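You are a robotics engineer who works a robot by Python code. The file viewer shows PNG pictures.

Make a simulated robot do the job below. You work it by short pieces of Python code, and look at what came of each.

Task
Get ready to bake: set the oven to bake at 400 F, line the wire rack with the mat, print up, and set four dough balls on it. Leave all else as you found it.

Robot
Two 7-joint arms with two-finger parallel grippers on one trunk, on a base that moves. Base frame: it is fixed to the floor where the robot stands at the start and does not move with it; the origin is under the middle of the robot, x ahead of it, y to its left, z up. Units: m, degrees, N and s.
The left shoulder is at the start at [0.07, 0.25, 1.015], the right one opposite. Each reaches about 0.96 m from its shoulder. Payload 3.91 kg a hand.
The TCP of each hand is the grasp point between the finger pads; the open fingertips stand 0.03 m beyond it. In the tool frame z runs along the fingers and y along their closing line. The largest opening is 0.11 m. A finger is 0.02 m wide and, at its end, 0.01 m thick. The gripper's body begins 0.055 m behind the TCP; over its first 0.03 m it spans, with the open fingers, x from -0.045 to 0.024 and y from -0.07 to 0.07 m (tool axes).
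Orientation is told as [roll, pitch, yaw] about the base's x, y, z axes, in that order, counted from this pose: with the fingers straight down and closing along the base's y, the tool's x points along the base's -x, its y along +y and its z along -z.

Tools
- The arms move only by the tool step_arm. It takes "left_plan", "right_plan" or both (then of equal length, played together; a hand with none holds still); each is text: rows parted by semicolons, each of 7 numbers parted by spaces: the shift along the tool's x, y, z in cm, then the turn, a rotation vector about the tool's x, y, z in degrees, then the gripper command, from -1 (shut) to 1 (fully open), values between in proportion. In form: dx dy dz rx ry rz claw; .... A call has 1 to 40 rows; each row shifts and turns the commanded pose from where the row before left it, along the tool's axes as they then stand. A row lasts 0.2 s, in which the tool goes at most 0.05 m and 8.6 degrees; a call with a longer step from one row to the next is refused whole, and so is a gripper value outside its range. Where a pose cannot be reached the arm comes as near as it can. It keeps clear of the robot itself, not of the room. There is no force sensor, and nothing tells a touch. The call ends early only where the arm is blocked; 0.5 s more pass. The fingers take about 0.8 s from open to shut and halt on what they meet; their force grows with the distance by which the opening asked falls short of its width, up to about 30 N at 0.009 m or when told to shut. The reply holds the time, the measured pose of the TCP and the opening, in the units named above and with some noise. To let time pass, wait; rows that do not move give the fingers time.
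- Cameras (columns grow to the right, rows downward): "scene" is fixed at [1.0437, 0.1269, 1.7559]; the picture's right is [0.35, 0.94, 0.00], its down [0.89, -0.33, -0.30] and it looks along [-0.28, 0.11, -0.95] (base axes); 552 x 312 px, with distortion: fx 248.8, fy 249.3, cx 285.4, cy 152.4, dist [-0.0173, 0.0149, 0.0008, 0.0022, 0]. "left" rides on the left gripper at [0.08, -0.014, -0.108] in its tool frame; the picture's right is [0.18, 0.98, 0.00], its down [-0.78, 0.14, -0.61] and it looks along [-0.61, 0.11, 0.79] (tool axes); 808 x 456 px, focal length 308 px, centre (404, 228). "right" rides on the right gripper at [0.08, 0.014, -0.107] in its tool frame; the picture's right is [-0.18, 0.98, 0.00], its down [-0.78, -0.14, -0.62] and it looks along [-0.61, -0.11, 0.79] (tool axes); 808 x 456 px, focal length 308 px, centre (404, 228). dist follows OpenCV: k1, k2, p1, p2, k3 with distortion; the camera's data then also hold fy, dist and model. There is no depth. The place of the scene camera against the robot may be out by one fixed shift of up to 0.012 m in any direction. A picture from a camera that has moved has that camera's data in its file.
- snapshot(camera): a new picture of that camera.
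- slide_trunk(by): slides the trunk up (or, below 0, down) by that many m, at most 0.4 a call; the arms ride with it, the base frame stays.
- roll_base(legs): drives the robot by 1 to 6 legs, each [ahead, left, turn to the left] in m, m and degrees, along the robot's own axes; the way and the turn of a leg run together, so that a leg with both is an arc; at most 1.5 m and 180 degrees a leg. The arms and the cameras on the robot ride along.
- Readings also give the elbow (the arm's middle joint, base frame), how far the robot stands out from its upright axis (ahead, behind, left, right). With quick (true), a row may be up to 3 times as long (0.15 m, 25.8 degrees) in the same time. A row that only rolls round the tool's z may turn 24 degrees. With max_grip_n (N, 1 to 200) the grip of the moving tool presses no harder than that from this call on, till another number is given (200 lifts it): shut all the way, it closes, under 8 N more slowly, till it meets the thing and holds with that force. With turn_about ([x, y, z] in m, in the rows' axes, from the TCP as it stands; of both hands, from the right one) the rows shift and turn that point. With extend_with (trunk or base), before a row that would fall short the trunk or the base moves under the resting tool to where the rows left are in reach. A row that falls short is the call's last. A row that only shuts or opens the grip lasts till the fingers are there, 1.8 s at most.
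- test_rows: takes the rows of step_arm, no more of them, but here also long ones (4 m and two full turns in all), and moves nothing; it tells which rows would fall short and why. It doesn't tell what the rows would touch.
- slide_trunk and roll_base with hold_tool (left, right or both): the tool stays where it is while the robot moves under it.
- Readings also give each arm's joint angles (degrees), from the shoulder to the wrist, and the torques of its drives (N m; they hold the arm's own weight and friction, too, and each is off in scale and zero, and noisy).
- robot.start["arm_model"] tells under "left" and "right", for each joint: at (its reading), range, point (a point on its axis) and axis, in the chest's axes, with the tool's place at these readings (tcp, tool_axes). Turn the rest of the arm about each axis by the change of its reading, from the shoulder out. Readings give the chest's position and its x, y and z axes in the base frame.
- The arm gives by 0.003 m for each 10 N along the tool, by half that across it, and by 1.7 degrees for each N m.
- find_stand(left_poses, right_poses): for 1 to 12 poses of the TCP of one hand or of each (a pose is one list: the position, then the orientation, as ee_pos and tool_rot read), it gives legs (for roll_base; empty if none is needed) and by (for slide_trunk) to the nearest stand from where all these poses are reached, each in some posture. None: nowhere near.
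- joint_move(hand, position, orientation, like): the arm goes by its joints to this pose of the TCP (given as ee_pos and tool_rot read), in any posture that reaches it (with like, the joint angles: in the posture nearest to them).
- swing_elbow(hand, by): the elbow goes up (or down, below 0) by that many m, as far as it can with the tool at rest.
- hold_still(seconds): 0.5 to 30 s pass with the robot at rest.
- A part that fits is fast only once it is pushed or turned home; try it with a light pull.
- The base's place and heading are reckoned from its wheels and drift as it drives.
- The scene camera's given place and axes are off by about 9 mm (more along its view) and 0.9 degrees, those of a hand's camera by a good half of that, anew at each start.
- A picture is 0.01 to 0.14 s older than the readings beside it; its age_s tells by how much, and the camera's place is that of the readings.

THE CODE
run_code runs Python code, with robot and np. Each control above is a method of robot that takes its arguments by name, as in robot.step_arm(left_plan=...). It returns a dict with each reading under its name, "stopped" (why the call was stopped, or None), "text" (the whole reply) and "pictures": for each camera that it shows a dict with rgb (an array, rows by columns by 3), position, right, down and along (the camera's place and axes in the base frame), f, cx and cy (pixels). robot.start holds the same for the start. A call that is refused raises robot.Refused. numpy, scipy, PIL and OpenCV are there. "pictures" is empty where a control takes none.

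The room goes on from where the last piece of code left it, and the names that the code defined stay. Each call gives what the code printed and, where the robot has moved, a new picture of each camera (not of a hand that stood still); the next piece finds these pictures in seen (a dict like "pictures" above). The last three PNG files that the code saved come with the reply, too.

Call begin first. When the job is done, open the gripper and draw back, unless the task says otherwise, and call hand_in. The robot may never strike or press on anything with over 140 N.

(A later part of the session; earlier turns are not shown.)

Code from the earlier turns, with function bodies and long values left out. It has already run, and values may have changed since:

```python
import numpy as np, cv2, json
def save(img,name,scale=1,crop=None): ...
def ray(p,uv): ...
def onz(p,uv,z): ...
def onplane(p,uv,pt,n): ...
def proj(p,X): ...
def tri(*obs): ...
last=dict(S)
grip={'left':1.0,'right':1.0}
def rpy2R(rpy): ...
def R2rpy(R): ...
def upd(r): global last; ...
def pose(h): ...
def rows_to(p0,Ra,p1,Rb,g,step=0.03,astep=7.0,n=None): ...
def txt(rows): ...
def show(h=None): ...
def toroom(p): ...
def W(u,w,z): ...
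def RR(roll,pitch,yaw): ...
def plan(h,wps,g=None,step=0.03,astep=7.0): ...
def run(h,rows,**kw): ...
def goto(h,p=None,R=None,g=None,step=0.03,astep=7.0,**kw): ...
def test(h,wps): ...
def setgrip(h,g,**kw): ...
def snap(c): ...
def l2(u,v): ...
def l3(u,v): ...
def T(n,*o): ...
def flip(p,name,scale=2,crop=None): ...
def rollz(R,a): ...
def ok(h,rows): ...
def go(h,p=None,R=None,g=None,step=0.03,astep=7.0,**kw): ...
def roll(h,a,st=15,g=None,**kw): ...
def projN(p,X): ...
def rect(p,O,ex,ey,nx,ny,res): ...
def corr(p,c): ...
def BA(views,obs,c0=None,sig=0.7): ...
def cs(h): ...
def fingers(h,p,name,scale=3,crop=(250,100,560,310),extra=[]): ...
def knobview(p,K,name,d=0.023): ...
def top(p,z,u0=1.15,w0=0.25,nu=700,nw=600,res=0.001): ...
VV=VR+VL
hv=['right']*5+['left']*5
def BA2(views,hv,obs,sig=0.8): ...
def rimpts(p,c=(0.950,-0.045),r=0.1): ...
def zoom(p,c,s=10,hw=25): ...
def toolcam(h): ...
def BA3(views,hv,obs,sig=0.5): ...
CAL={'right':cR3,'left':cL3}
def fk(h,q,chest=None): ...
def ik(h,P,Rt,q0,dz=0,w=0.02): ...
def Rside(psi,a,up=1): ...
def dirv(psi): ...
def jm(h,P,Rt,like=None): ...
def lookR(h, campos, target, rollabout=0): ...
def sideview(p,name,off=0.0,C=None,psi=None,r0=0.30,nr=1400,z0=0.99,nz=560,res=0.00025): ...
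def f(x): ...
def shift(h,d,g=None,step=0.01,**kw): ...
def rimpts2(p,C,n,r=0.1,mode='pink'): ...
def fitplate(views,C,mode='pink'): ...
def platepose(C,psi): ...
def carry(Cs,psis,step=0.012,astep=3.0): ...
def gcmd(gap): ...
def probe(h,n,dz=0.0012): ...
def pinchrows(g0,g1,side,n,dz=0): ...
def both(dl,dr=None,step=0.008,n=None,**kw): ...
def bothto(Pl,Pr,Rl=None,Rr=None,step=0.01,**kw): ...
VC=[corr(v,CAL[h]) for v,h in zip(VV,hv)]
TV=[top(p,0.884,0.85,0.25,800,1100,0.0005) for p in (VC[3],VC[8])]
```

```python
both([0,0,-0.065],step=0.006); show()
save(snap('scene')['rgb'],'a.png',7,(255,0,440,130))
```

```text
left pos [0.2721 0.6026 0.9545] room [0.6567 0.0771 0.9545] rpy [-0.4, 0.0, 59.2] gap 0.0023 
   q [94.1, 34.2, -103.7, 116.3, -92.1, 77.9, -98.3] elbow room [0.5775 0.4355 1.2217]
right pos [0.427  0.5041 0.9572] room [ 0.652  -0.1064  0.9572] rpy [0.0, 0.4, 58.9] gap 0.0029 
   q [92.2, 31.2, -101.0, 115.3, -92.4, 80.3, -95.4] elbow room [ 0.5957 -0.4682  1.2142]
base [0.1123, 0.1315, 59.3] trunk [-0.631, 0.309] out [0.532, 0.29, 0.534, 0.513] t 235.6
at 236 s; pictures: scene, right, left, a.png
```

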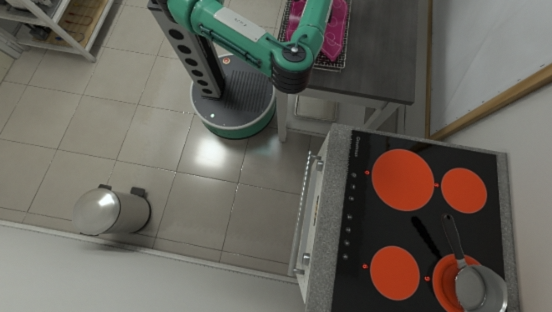

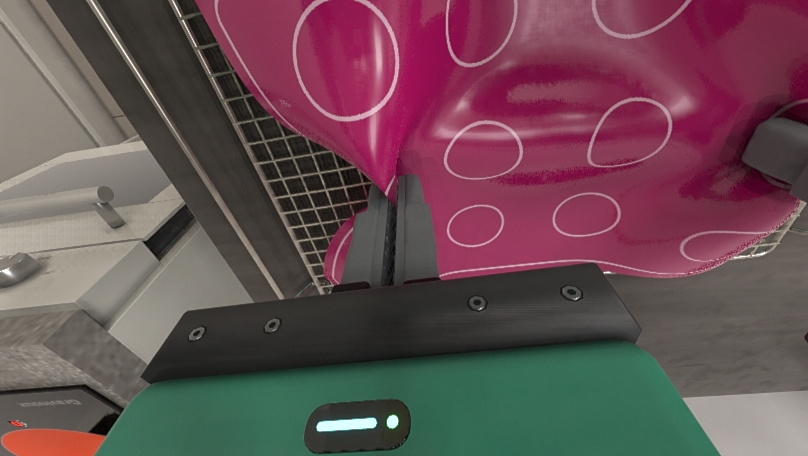

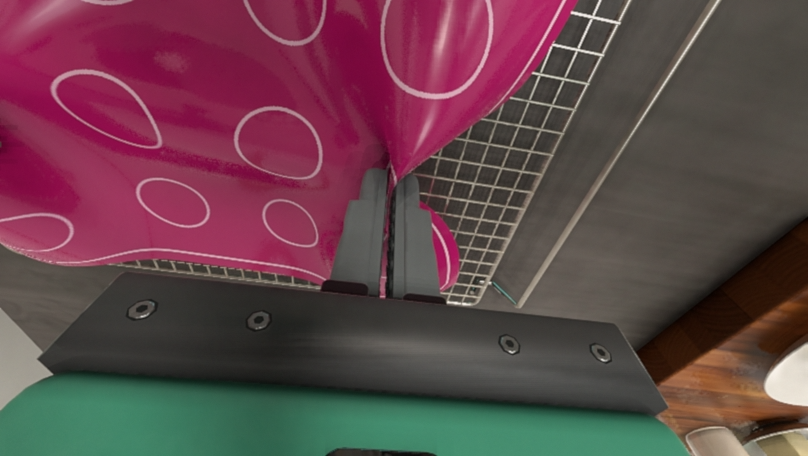

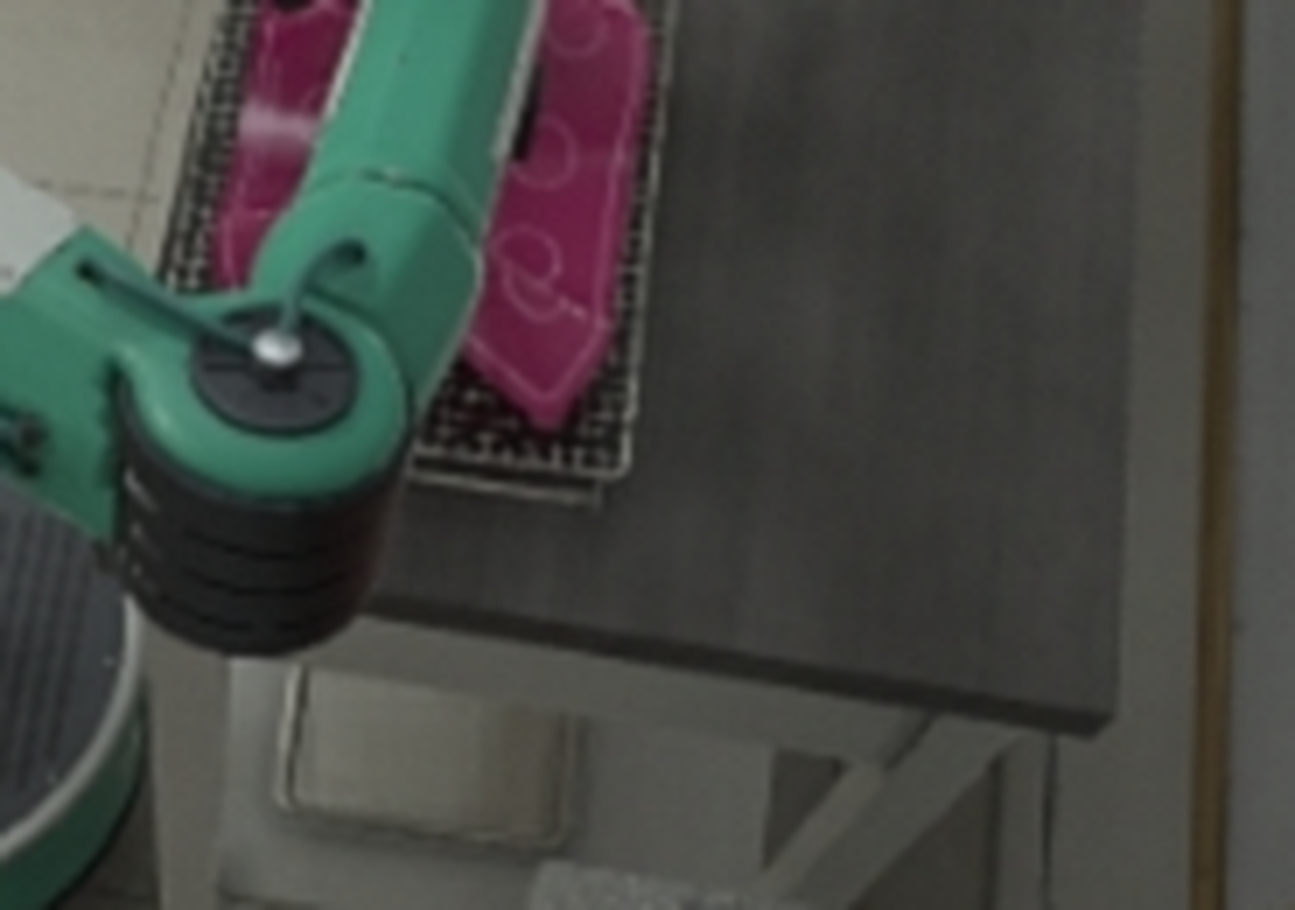

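```python
bothto(W(0.654,0.074,0.924),W(0.6525,-0.108,0.924),step=0.004); show()
print(last['left_joint torques'],last['right_joint torques'])
for i in range(3):
    both([0,0,-0.0012]); print(last['left_ee_pos'][2],last['right_ee_pos'][2],last['left_joint torques'][:4],last['right_joint torques'][:4])
save(snap('scene')['rgb'],'a.png',7,(255,0,440,130))
```

```text
left pos [0.2748 0.5965 0.9236] room [0.6528 0.0717 0.9236] rpy [-0.3, -0.1, 59.1] gap 0.0023 
   q [91.3, 33.3, -105.3, 115.7, -95.6, 76.0, -97.3] elbow room [0.5799 0.4267 1.2051]
right pos [0.4297 0.5049 0.923 ] room [ 0.6541 -0.1083  0.923 ] rpy [0.0, 0.4, 58.9] gap 0.0029 
   q [89.3, 31.1, -102.9, 114.4, -95.9, 78.2, -95.6] elbow room [ 0.5939 -0.4679  1.1922]
base [0.1123, 0.1315, 59.3] trunk [-0.637, 0.303] out [0.529, 0.29, 0.529, 0.514] t 238.3
[19.33, -1.71, 8.68, 3.74, 0.37, -0.06, 0.13] [20.74, -1.59, 6.99, 2.45, 0.0, 0.2, -0.04]
0.9238 0.9227 [19.33, -1.41, 7.49, 4.26] [20.86, -1.93, 7.48, 2.86]
0.9205 0.9213 [17.99, -2.32, 7.19, 3.81] [20.88, -2.16, 7.49, 2.85]
0.9212 0.9202 [18.32, -1.83, 7.0, 3.42] [20.81, -2.24, 7.76, 2.56]
at 240 s; pictures: scene, right, left, a.png
```

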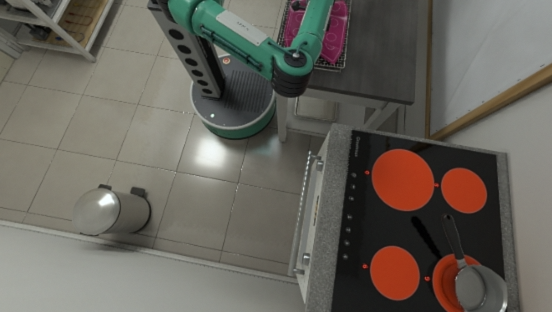

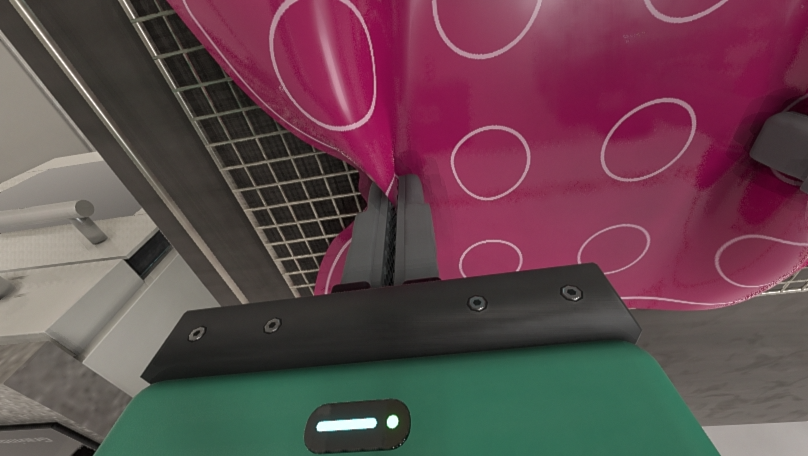

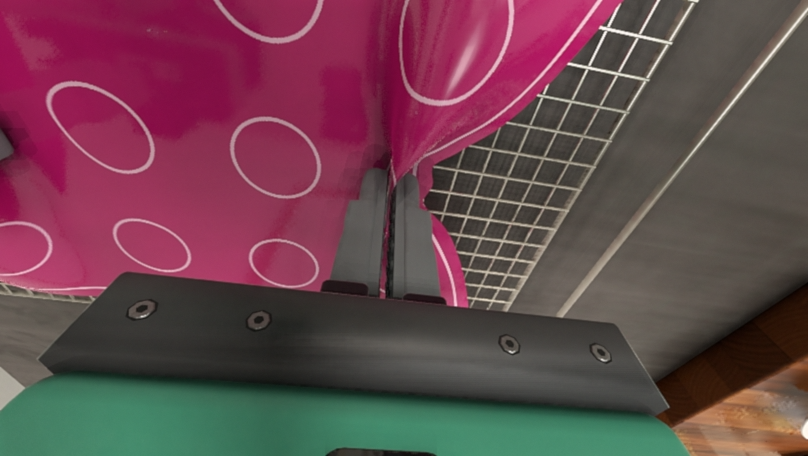

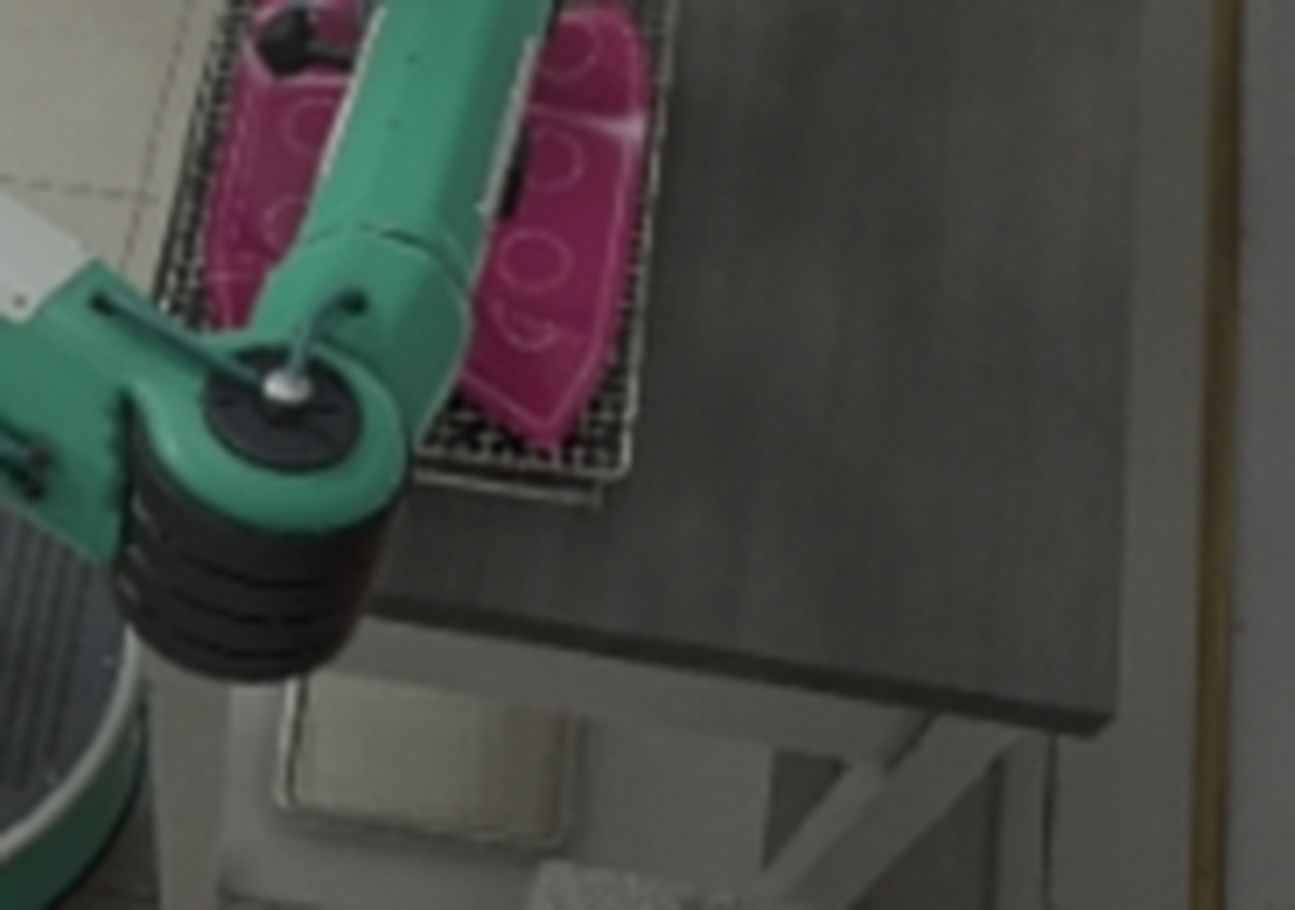

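```python
both([0,0,-0.001]); print(last['left_ee_pos'][2],last['right_ee_pos'][2],last['left_joint torques'][:4],last['right_joint torques'][:4])
a=pinchrows(0.004,0.04,-1,10);b=pinchrows(0.004,0.04,1,10)
upd(robot.step_arm(left_plan=txt(a),right_plan=txt(b))); grip['left']=a[-1][6];grip['right']=b[-1][6]; show()
save(snap('scene')['rgb'],'a.png',7,(255,0,440,130))
```

```text
0.919 0.9197 [19.54, -1.91, 7.18, 4.06] [20.94, -1.6, 7.44, 2.9]
left pos [0.2592 0.6047 0.9196] room [0.6518 0.0893 0.9196] rpy [-0.3, 0.2, 59.0] gap 0.0404 
   q [90.9, 35.8, -105.8, 116.5, -96.3, 75.7, -98.9] elbow room [0.5718 0.4432 1.2029]
right pos [0.4438 0.4949 0.9187] room [ 0.6528 -0.1255  0.9187] rpy [0.1, 0.1, 58.9] gap 0.0397 
   q [89.0, 33.7, -103.4, 115.6, -97.1, 77.8, -96.7] elbow room [ 0.5844 -0.4832  1.1927]
base [0.1123, 0.1315, 59.3] trunk [-0.637, 0.303] out [0.529, 0.29, 0.545, 0.53] t 243.6
at 244 s; pictures: scene, right, left, a.png
```

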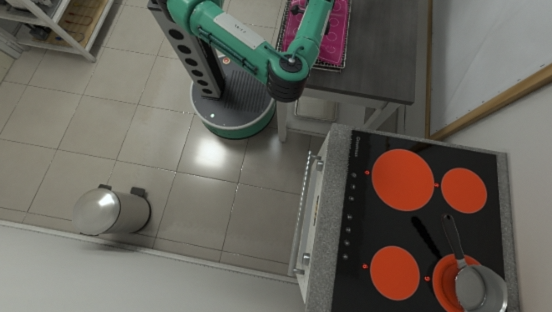

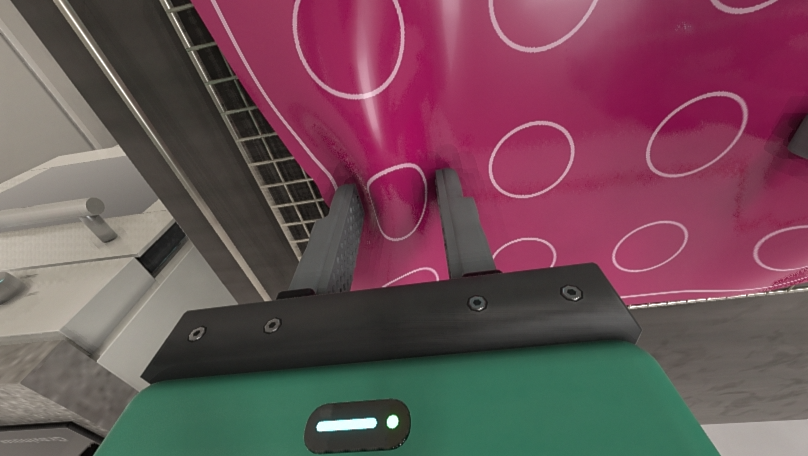

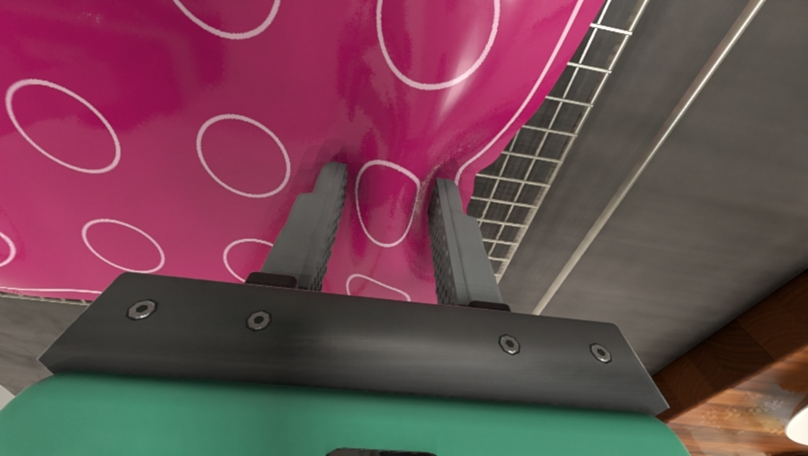

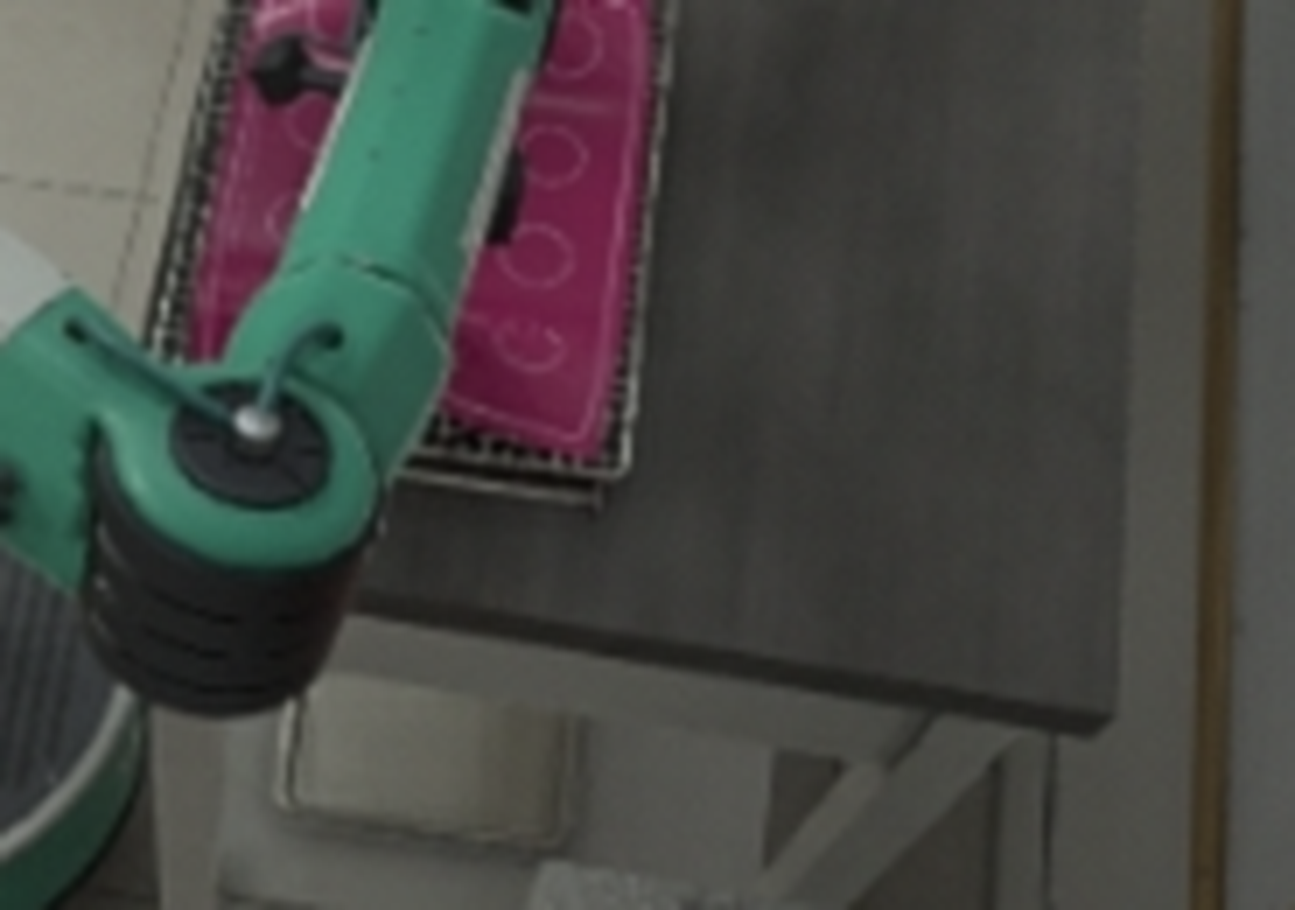

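```python
a=pinchrows(0.04,0.072,-1,9);b=pinchrows(0.04,0.072,1,9)
upd(robot.step_arm(left_plan=txt(a),right_plan=txt(b))); grip['left']=a[-1][6];grip['right']=b[-1][6]
pl,pr=cs('left'),cs('right')
both([0,0,0.015],step=0.004)
grip['left']=grip['right']=1.0
bothto(W(0.60,0.12,1.13),W(0.60,-0.16,1.13),RR(0,8,-10),RR(0,8,10),step=0.025); show()
pl2,pr2=cs('left'),cs('right')
save(np.hstack([top(pl2,0.886,0.85,0.25,800,1100,0.0005)[:,:550],top(pr2,0.886,0.85,0.25,800,1100,0.0005)[:,550:]]),'b.png')
```

```text
left pos [0.2058 0.5777 1.1305] room [0.6012 0.1211 1.1305] rpy [0.2, 8.0, 49.1] gap 0.1097 
   q [109.4, 41.7, -91.2, 120.5, -64.2, 95.7, -110.6] elbow room [0.5327 0.4718 1.2975]
right pos [0.4463 0.4336 1.1311] room [ 0.6015 -0.1592  1.1311] rpy [-0.2, 8.0, 69.1] gap 0.1099 
   q [107.2, 39.5, -88.4, 119.9, -64.8, 96.8, -107.9] elbow room [ 0.5493 -0.5134  1.2905]
base [0.1122, 0.1315, 59.3] trunk [-0.629, 0.311] out [0.508, 0.29, 0.57, 0.558] t 249.3
at 249 s; pictures: scene, right, left, b.png
```

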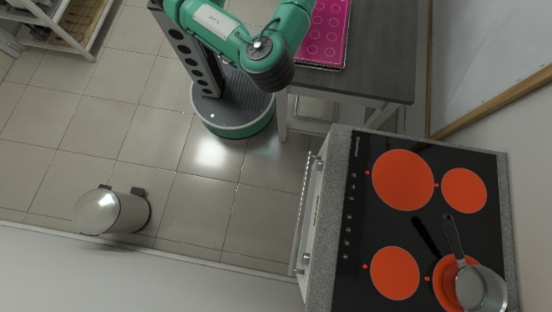

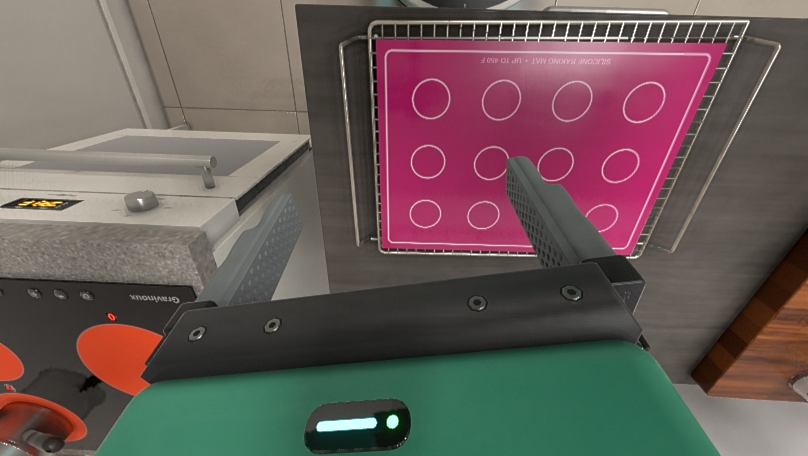

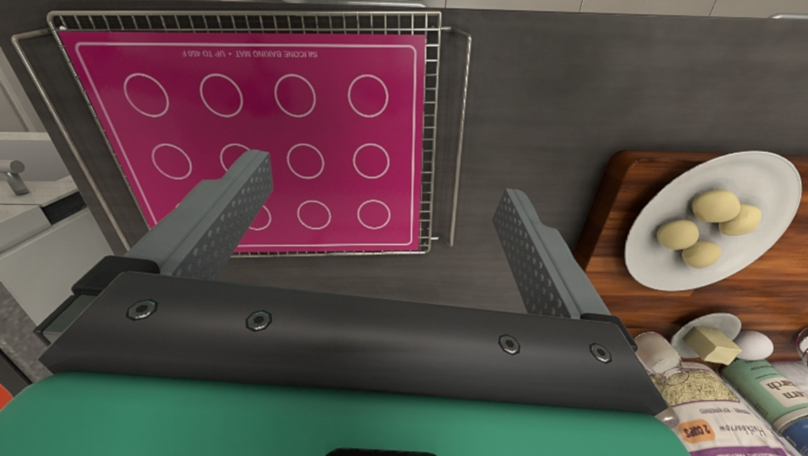

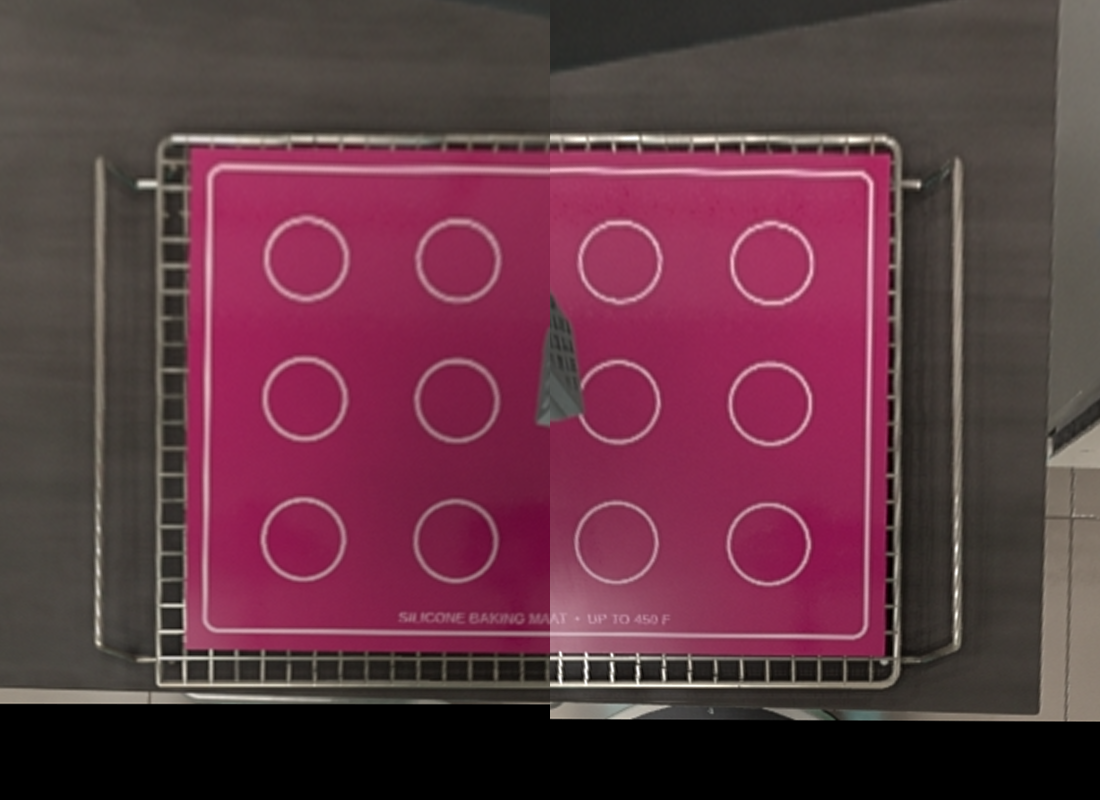

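```python
for n,(a,b) in dict(c11=((368,96),(644,102)),c21=((371,160),(620,166)),c12=((295,96),(572,101)),c22=((305,161),(556,164)),c13=((221,95),(501,100)),c14=((146,95),(431,99)),c24=((171,161),(428,161))).items(): T(n,(pl2,a),(pr2,b))
go('right',W(0.62,-0.34,1.15),RR(0,0,20))
go('left',W(0.68,0.50,1.10),RR(0,0,0)); b1=cs('left')
go('left',W(0.72,0.44,1.10),RR(0,0,80)); b2=cs('left'); show('left')
save(np.hstack([top(b1,0.918,0.88,0.66,700,700,0.0004),top(b2,0.918,0.88,0.66,700,700,0.0004)]),'a.png')
```

```text
c11 [0.5811 0.0983 0.8801] [0.0001, 0.0001]
c21 [0.6524 0.0974 0.8795] [0.0008, 0.0008]
c12 [0.5804 0.0208 0.8802] [0.0001, 0.0001]
c22 [0.651  0.0201 0.8813] [0.0001, 0.0001]
c13 [ 0.5792 -0.0565  0.8803] [0.0003, 0.0003]
c14 [ 0.5785 -0.1335  0.8808] [0.0002, 0.0002]
c24 [ 0.649  -0.1342  0.8809] [0.0, 0.0]
left pos [-0.0058  0.8443  1.0983] room [0.7207 0.4398 1.0983] rpy [0.1, -0.3, 139.6] gap 0.1097 
   q [107.7, 70.2, -97.6, 98.3, -83.0, 98.1, -71.5] elbow room [0.3869 0.5905 1.2369]
at 257 s; pictures: scene, right, left, a.png
```

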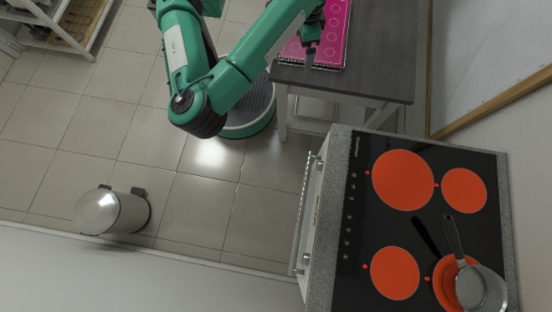

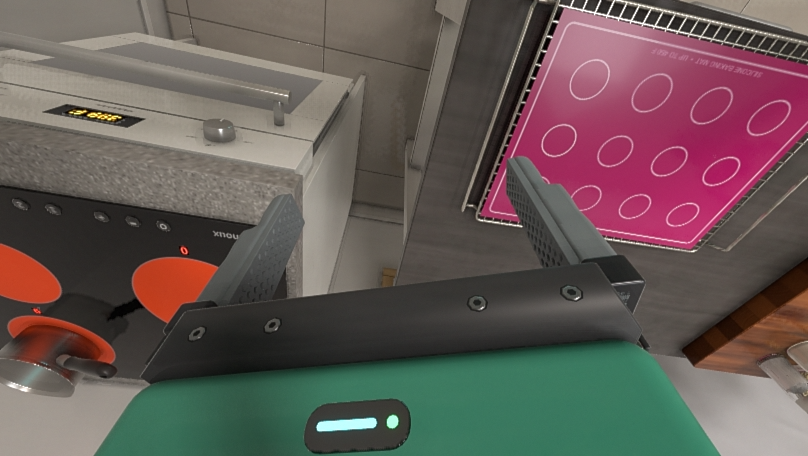

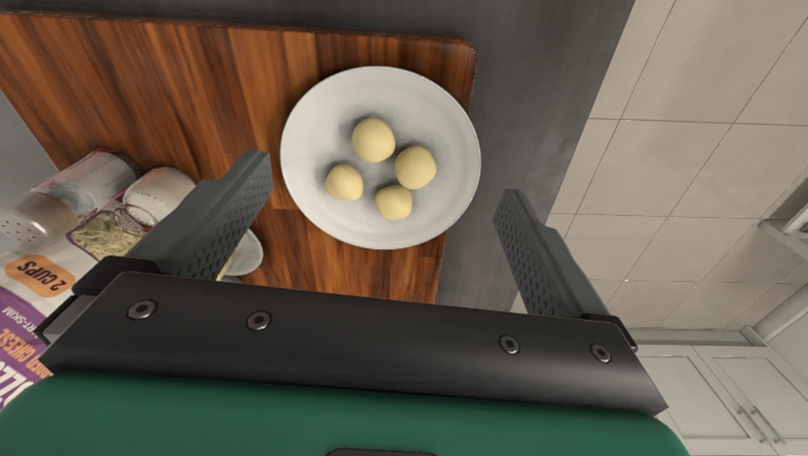

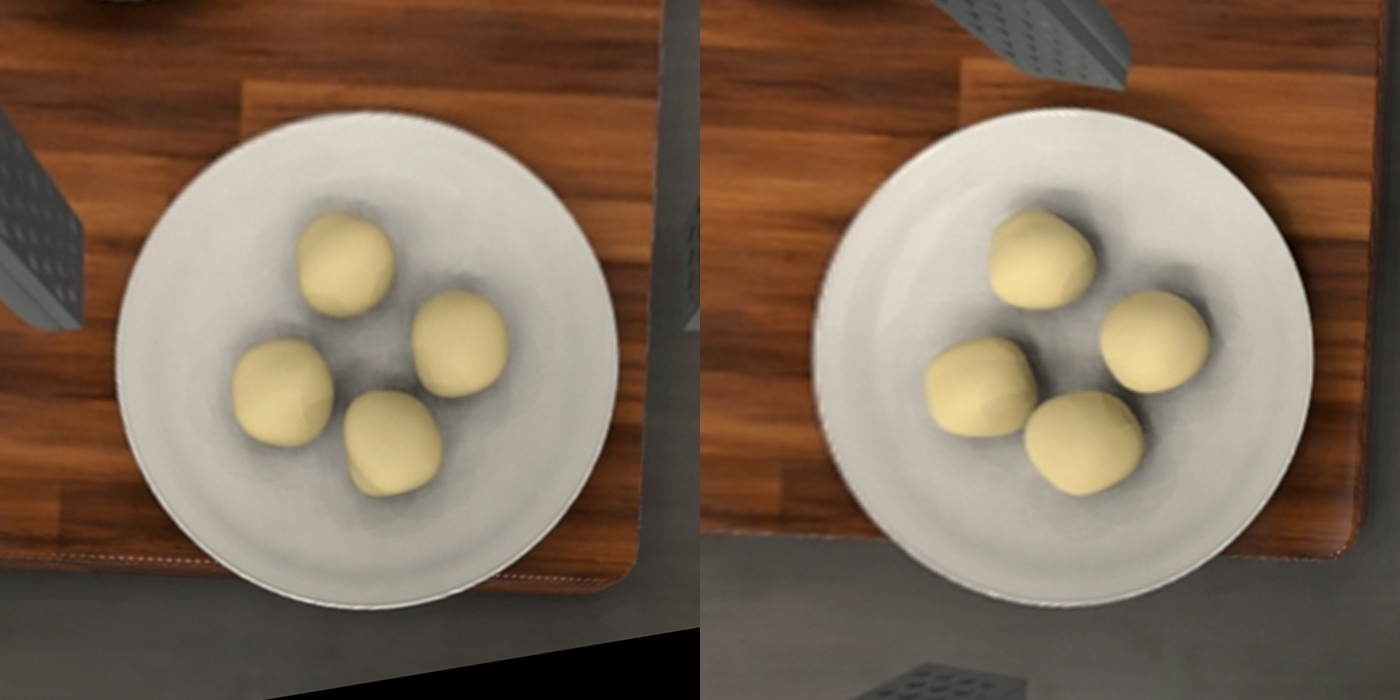

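```python
def ballblob(p,X,rad=0.026):
    im=p['rgb'].astype(np.float32);uv=projN(p,X)
    m=((im[...,1]-im[...,2])>0.2*im[...,1])&(im[...,1]>0.78*im[...,0])&(im[...,1]>80)
    yy,xx=np.mgrid[:m.shape[0],:m.shape[1]]
    rp=rad*308/((X-p['position'])@p['along'])
    for i in range(3):
        mm=m&(np.hypot(xx-uv[0],yy-uv[1])<rp); uv=np.array([xx[mm].mean(),yy[mm].mean()])
    return uv
BALL={}
for n,(u,w) in dict(A=(0.775,0.5224),B=(0.743,0.477),C=(0.703,0.504),D=(0.724,0.547)).items():
    X=W(u,w,0.918); BALL[n]=T(n,(b1,ballblob(b1,X,0.023)),(b2,ballblob(b2,X,0.023)))
def over(n,yaw,zg=0.941):
    X=BALL[n].copy();X[2]=1.02
    go('left',X,RR(0,0,yaw),g=gcmd(0.057),astep=8)
    X[2]=0.97; go('left',X,RR(0,0,yaw),step=0.02)
    X[2]=zg; go('left',X,RR(0,0,yaw),step=0.008); show('left')
over('A',12)
```

```text
A [0.7751 0.523  0.9165] [0.001, 0.001]
B [0.7426 0.477  0.9173] [0.001, 0.001]
C [0.7029 0.5043 0.9184] [0.0013, 0.0013]
D [0.7242 0.5477 0.9139] [0.0005, 0.0005]
left pos [-0.0509  0.9344  0.9411] room [0.7747 0.5249 0.9411] rpy [-0.1, 0.4, 70.9] gap 0.0575 
   q [91.7, 67.0, -101.0, 79.8, -87.4, 81.0, -155.9] elbow room [0.411  0.5828 1.1938]
at 262 s; pictures: scene, left
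```

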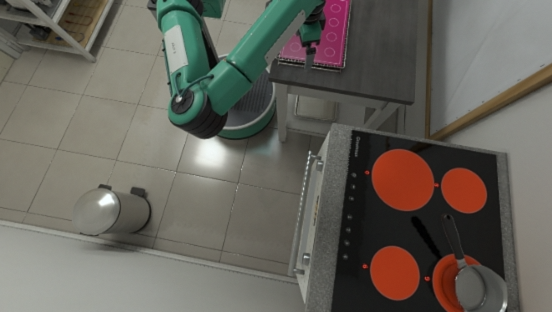

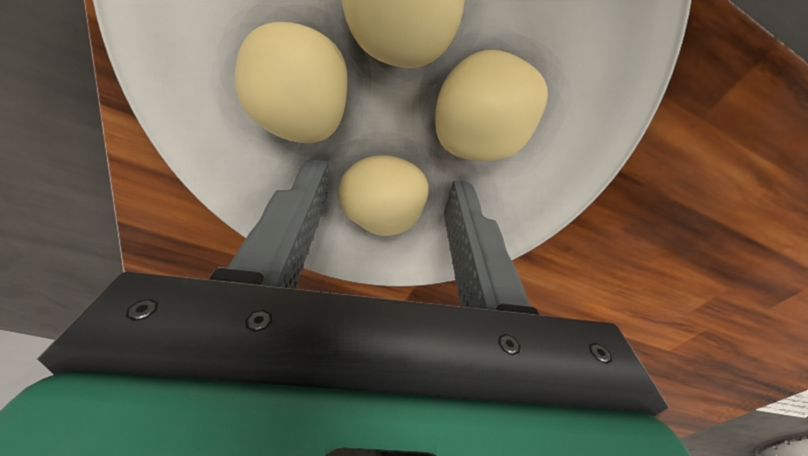

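```python
run('left',[[0,-0.12,0,0,0,0,grip['left']]])
setgrip('left',-1,max_grip_n=2)
upd(robot.hold_still(seconds=0.5)); print(last['left_finger_gap'])
ZG=pose('left')[0][2]
p1=cs('left')
shift('left',[0,0,0.06],step=0.012); show('left')
p2=cs('left'); save(np.hstack([p1['rgb'][120:290,290:490],p2['rgb'][120:290,290:490]]),'a.png',3.5)
```

```text
left gap 0.0308
0.031
left pos [-0.051   0.9346  1.0004] room [0.7748 0.5251 1.0004] rpy [-0.2, 0.0, 70.8] gap 0.0252 
   q [96.1, 67.7, -98.7, 80.7, -87.1, 87.1, -155.6] elbow room [0.406  0.5866 1.2059]
at 266 s; pictures: scene, left, a.png
```

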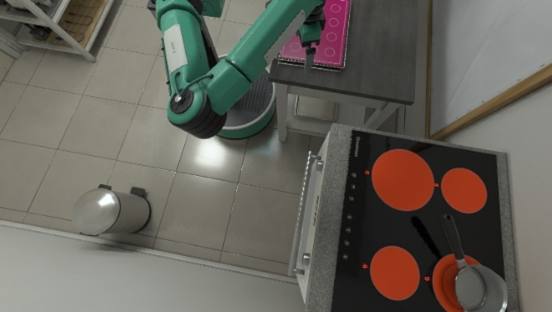

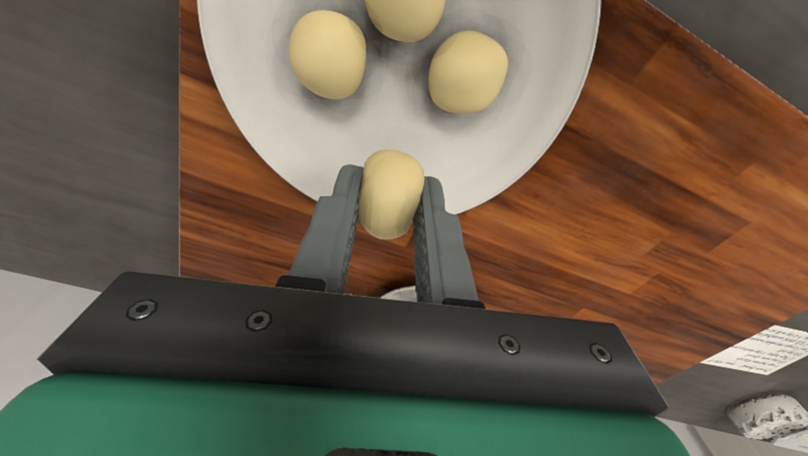

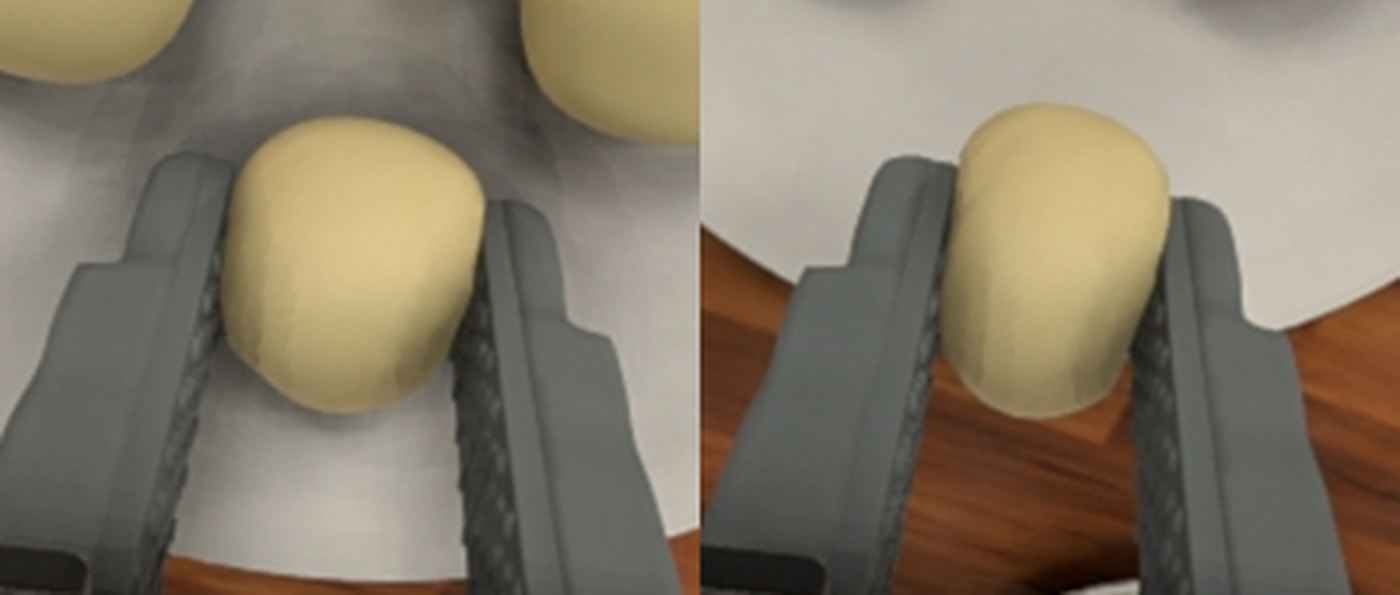

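```python
run('left',[[0,0,2.2,0,0,0,-1],[0,0,2.2,0,0,0,-1],[0,0,1.2,0,0,0,gcmd(0.024)],[0,0,0,0,0,0,gcmd(0.03)],[0,0,0,0,0,0,gcmd(0.045)],[0,0,0,0,0,0,gcmd(0.057)]],max_grip_n=1); show('left')
p1=cs('left')
upd(robot.hold_still(seconds=3))
p2=cs('left'); save(np.hstack([p1['rgb'][120:290,290:490],p2['rgb'][120:290,290:490]]),'a.png',3.5)
```

```text
left pos [-0.049   0.9334  0.9433] room [0.7748 0.5227 0.9433] rpy [-0.2, 0.2, 70.9] gap 0.0573 
   q [90.6, 67.2, -99.5, 80.2, -88.0, 81.1, -155.6] elbow room [0.4095 0.581  1.1932]
at 271 s; pictures: scene, left, a.png
```

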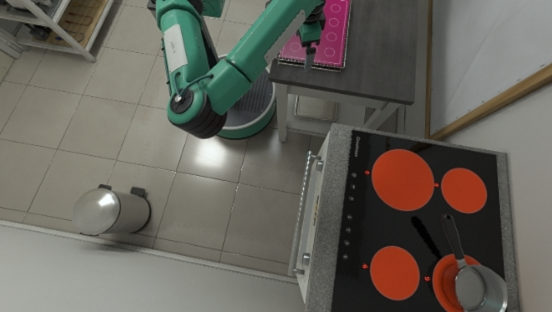

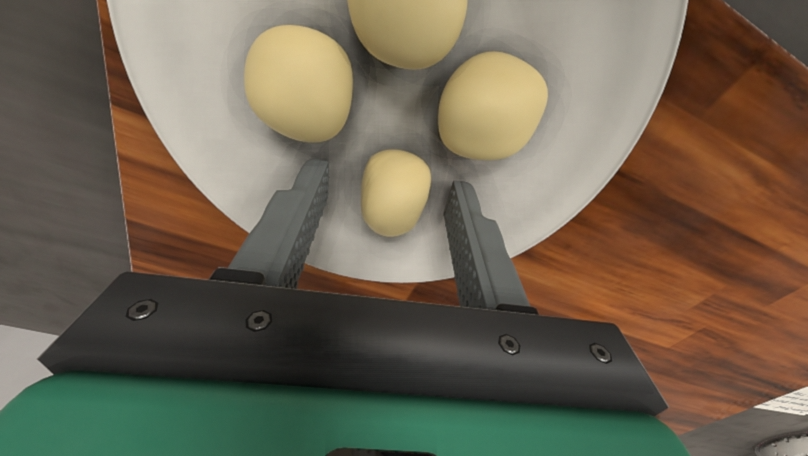

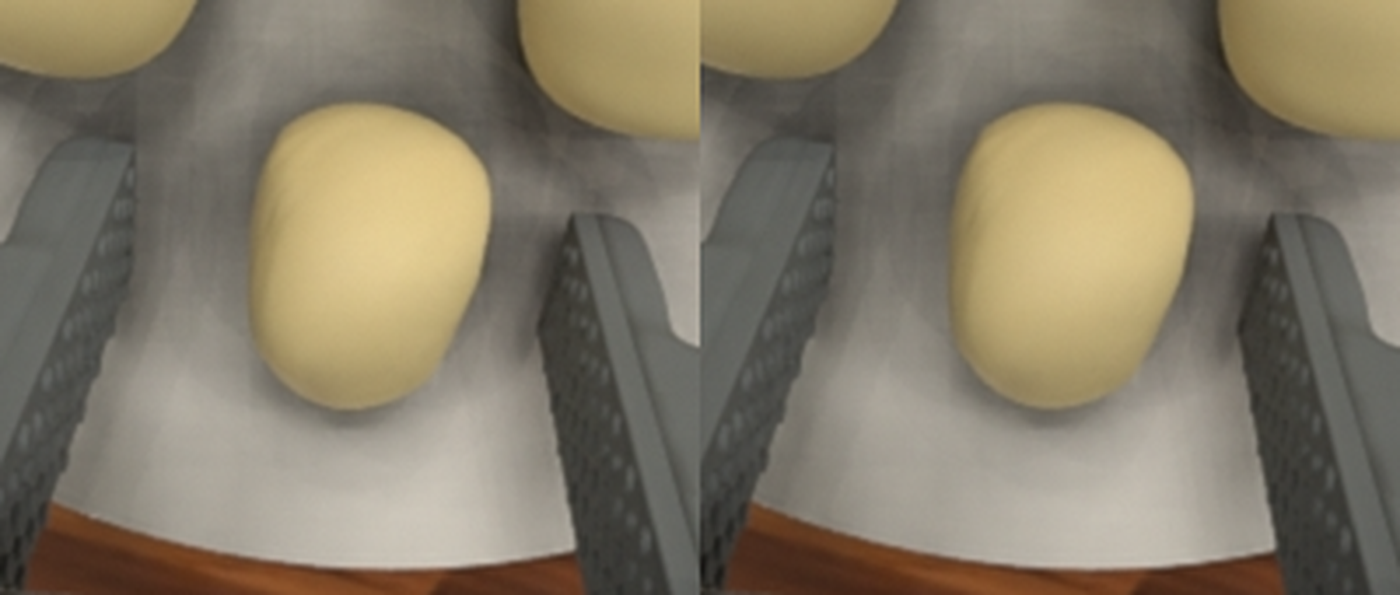

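```python
def ballsize(h,p,X,name=None):
    pos,R=pose(h);ex=R[:,1];ey=-R[:,0]
    res=0.0002;N=400
    im=rect(p,X-N/2*res*(ex+ey),ex,ey,N,N,res)
    f=im.astype(np.float32)
    m=(((f[...,1]-f[...,2])>0.2*f[...,1])&(f[...,1]>0.75*f[...,0])&(f[...,1]>60)).astype(np.uint8)
    m=cv2.morphologyEx(m,cv2.MORPH_OPEN,np.ones((9,9),np.uint8))
    _,lab=cv2.connectedComponents(m); mm=lab==lab[N//2,N//2]
    ys,xs=np.where(mm)
    band=mm[N//2-50:N//2+50]; xb=np.where(band.any(0))[0]
    w=(xb.max()-xb.min()+1)*res; c=X+((xb.max()+xb.min())/2-N/2)*res*ex+((ys.max()+ys.min())/2-N/2)*res*ey
    print('width',round(w,4),'length',round((ys.max()-ys.min())*res,4),'centre in tool',R.T@(c-pos))
    im=im.copy(); cs_,_=cv2.findContours(mm.astype(np.uint8),cv2.RETR_EXTERNAL,cv2.CHAIN_APPROX_NONE); cv2.drawContours(im,cs_,-1,(255,0,0),1)
    if name: save(im,name,1.5)
    return w,R.T@(c-pos),im
print(ballsize('left',p2,BALL['A'])[:2])
shift('left',[0,0,0.06],step=0.015)
X=BALL['B'].copy();X[2]=1.0
go('left',X,RR(0,0,105),astep=8,max_grip_n=200)
X[2]=0.972; go('left',X,RR(0,0,105),step=0.015); show('left')
p=cs('left'); w,c,_=ballsize('left',p,BALL['B'],'a.png')
```

```text
width 0.0322 length 0.0482 centre in tool [-0.0024  0.0036  0.0269]
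(np.float64(0.0322), array([-0.0024,  0.0036,  0.0269]))
left pos [-0.0265  0.8841  0.97  ] room [0.7442 0.4781 0.97  ] rpy [-0.2, -0.4, 163.6] gap 0.0573 
   q [93.2, 70.3, -98.6, 92.2, -89.5, 84.3, -53.9] elbow room [0.3887 0.5902 1.2012]
width 0.0414 length 0.046 centre in tool [-0.0022  0.0012  0.0527]
at 276 s; pictures: scene, left, a.png
```

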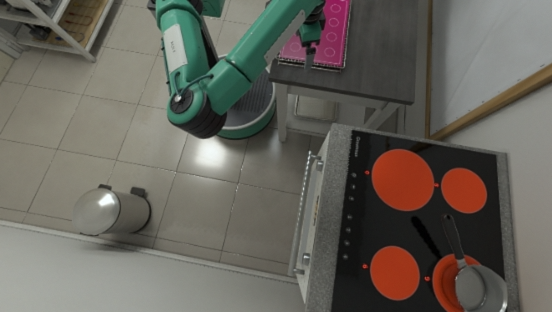

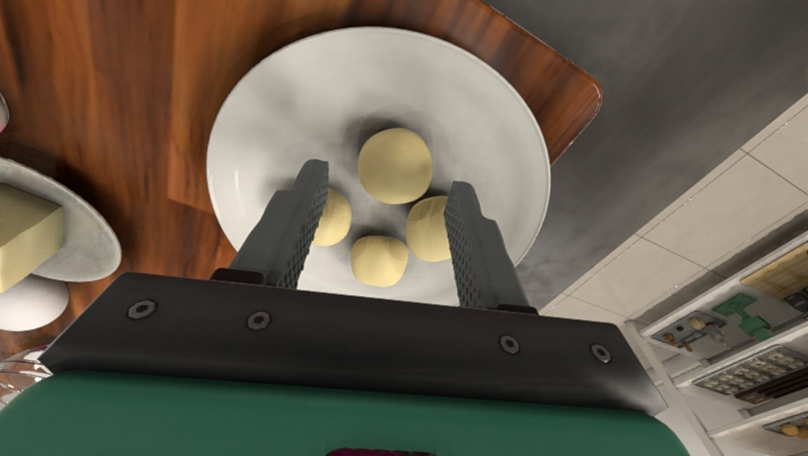

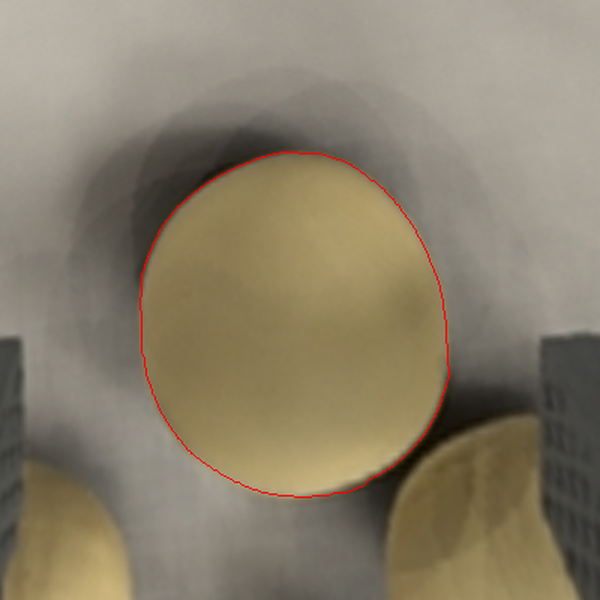

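```python
def tshift(h,d,step=0.008):
    d=np.array(d,float);n=int(max(1,np.ceil(np.linalg.norm(d)/step)))
    return run(h,[list(d/n*100)+[0,0,0,grip[h]]]*n)
def closeto(h,gap,n=5):
    g0=grip[h]
    run(h,[[0,0,0,0,0,0,g] for g in np.linspace(g0,gcmd(gap),n+1)[1:]]+[[0,0,0,0,0,0,gcmd(gap)]]); print('gap',last[h+'_finger_gap'])
def near(p): return p['rgb'][120:290,290:490]
tshift('left',[0.001,0.001,pose('left')[0][2]-0.941]); p0=cs('left')
closeto('left',0.035); p1=cs('left'); ZG=pose('left')[0][2]
shift('left',[0,0,0.02],step=0.007); show('left'); p2=cs('left')
save(np.hstack([near(p0),near(p1),near(p2)]),'a.png',2.6)
```

```text
gap 0.0353
left pos [-0.0267  0.881   0.9634] room [0.7414 0.4766 0.9634] rpy [0.1, -0.2, 163.6] gap 0.0353 
   q [91.8, 70.3, -98.0, 92.2, -89.9, 83.7, -53.8] elbow room [0.3892 0.5926 1.1954]
at 285 s; pictures: scene, left, a.png
```

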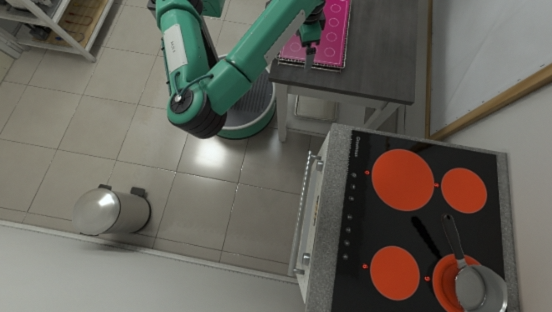

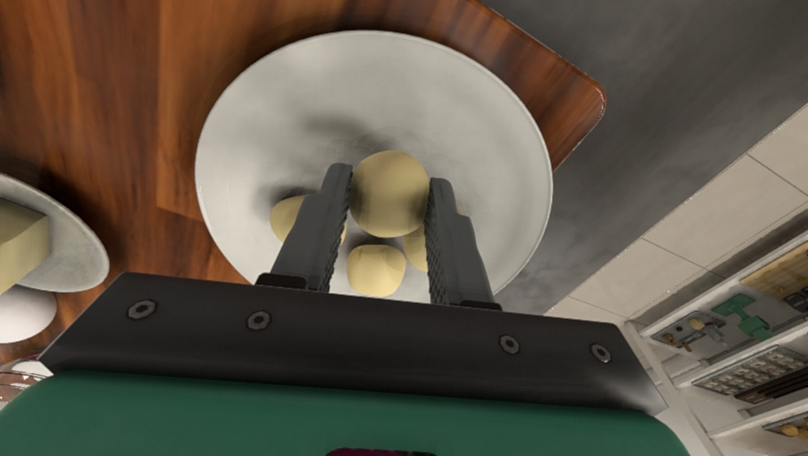

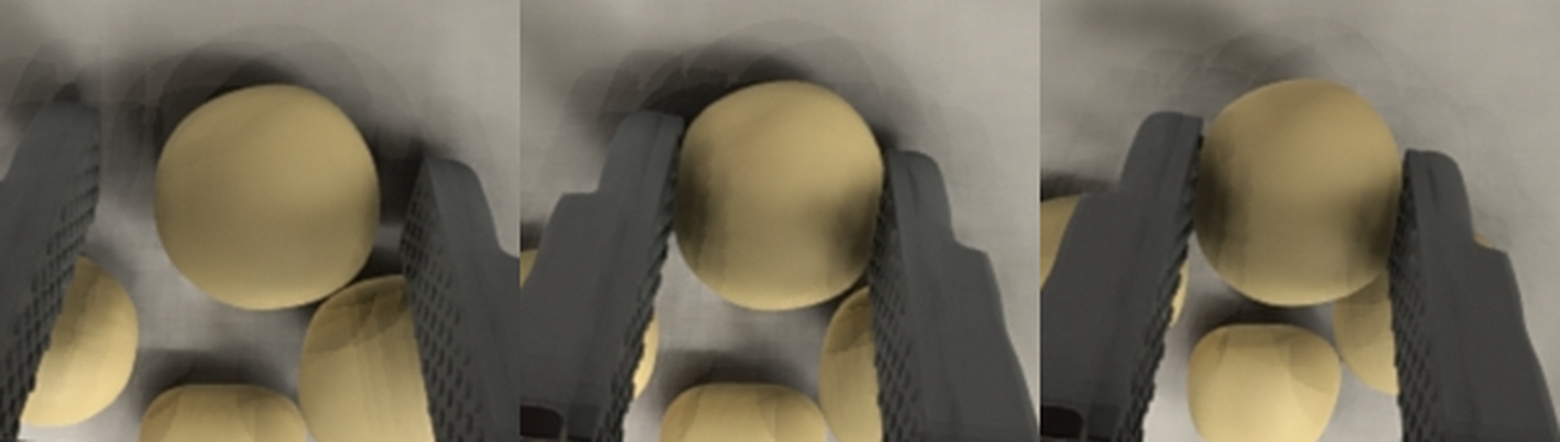

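```python
def held(p=None):
    p=p or cs('left');pos,R=pose('left'); return ballblob(p,pos+R[:,2]*0.024,0.021)
print(held(p1),held(p2))
for i in range(3):
    upd(robot.hold_still(seconds=2)); print(held(),last['left_finger_gap'])
```

```text
[390.7519 194.553 ] [390.4363 192.3307]
[390.4734 191.6666] 0.0353
[390.4979 191.3537] 0.0353
[390.5887 191.1707] 0.0353
at 291 s; pictures: scene
```

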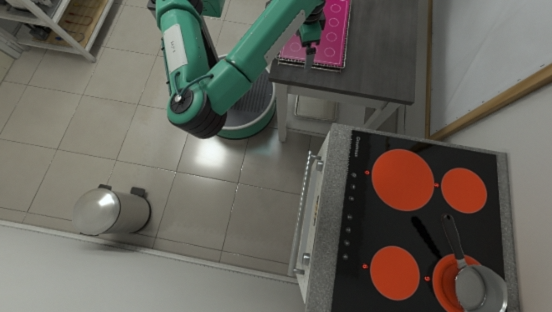

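```python
RING={'FR':(0.720,-0.135),'FL':(0.723,0.097),'NR':(0.5785,-0.1335),'NL':(0.581,0.098)}
def deliver(ring,yaw):
    u,w=RING[ring]; p0=pose('left')[0].copy(); p0[2]=0.98
    rows=plan('left',[(p0,None)],None,0.01)
    rows=plan('left',[(p0,None),(W(u,w,0.98),RR(0,0,yaw)),(W(u,w,0.945),None)],None,0.026,4)
    assert ok('left',rows); run('left',rows)
    go('left',W(u,w,0.932),RR(0,0,yaw),step=0.005)
    b0=held(); print('carried',b0,last['left_ee_pos'][2])
    for i in range(7):
        shift('left',[0,0,-0.0017]); b=held(); print(b,last['left_ee_pos'][2])
        if b[1]-b0[1]>0.8: break
        b0[1]=min(b0[1],b[1])
deliver('FR',60); show('left')
```

```text
carried [390.9432 190.0289] 0.9312
[390.7517 190.4295] 0.9296
[390.1806 190.6625] 0.9291
[390.7989 190.3975] 0.9269
[390.602  190.7073] 0.9255
[391.3951 190.6075] 0.9228
[390.9134 191.2085] 0.923
left pos [0.4871 0.5475 0.923 ] room [ 0.7202 -0.1355  0.923 ] rpy [-0.1, 0.1, 119.1] gap 0.0353 
   q [87.4, 3.0, -98.3, 83.9, -92.0, 81.1, -38.8] elbow room [0.6379 0.2246 1.1721]
at 301 s; pictures: scene, left
```

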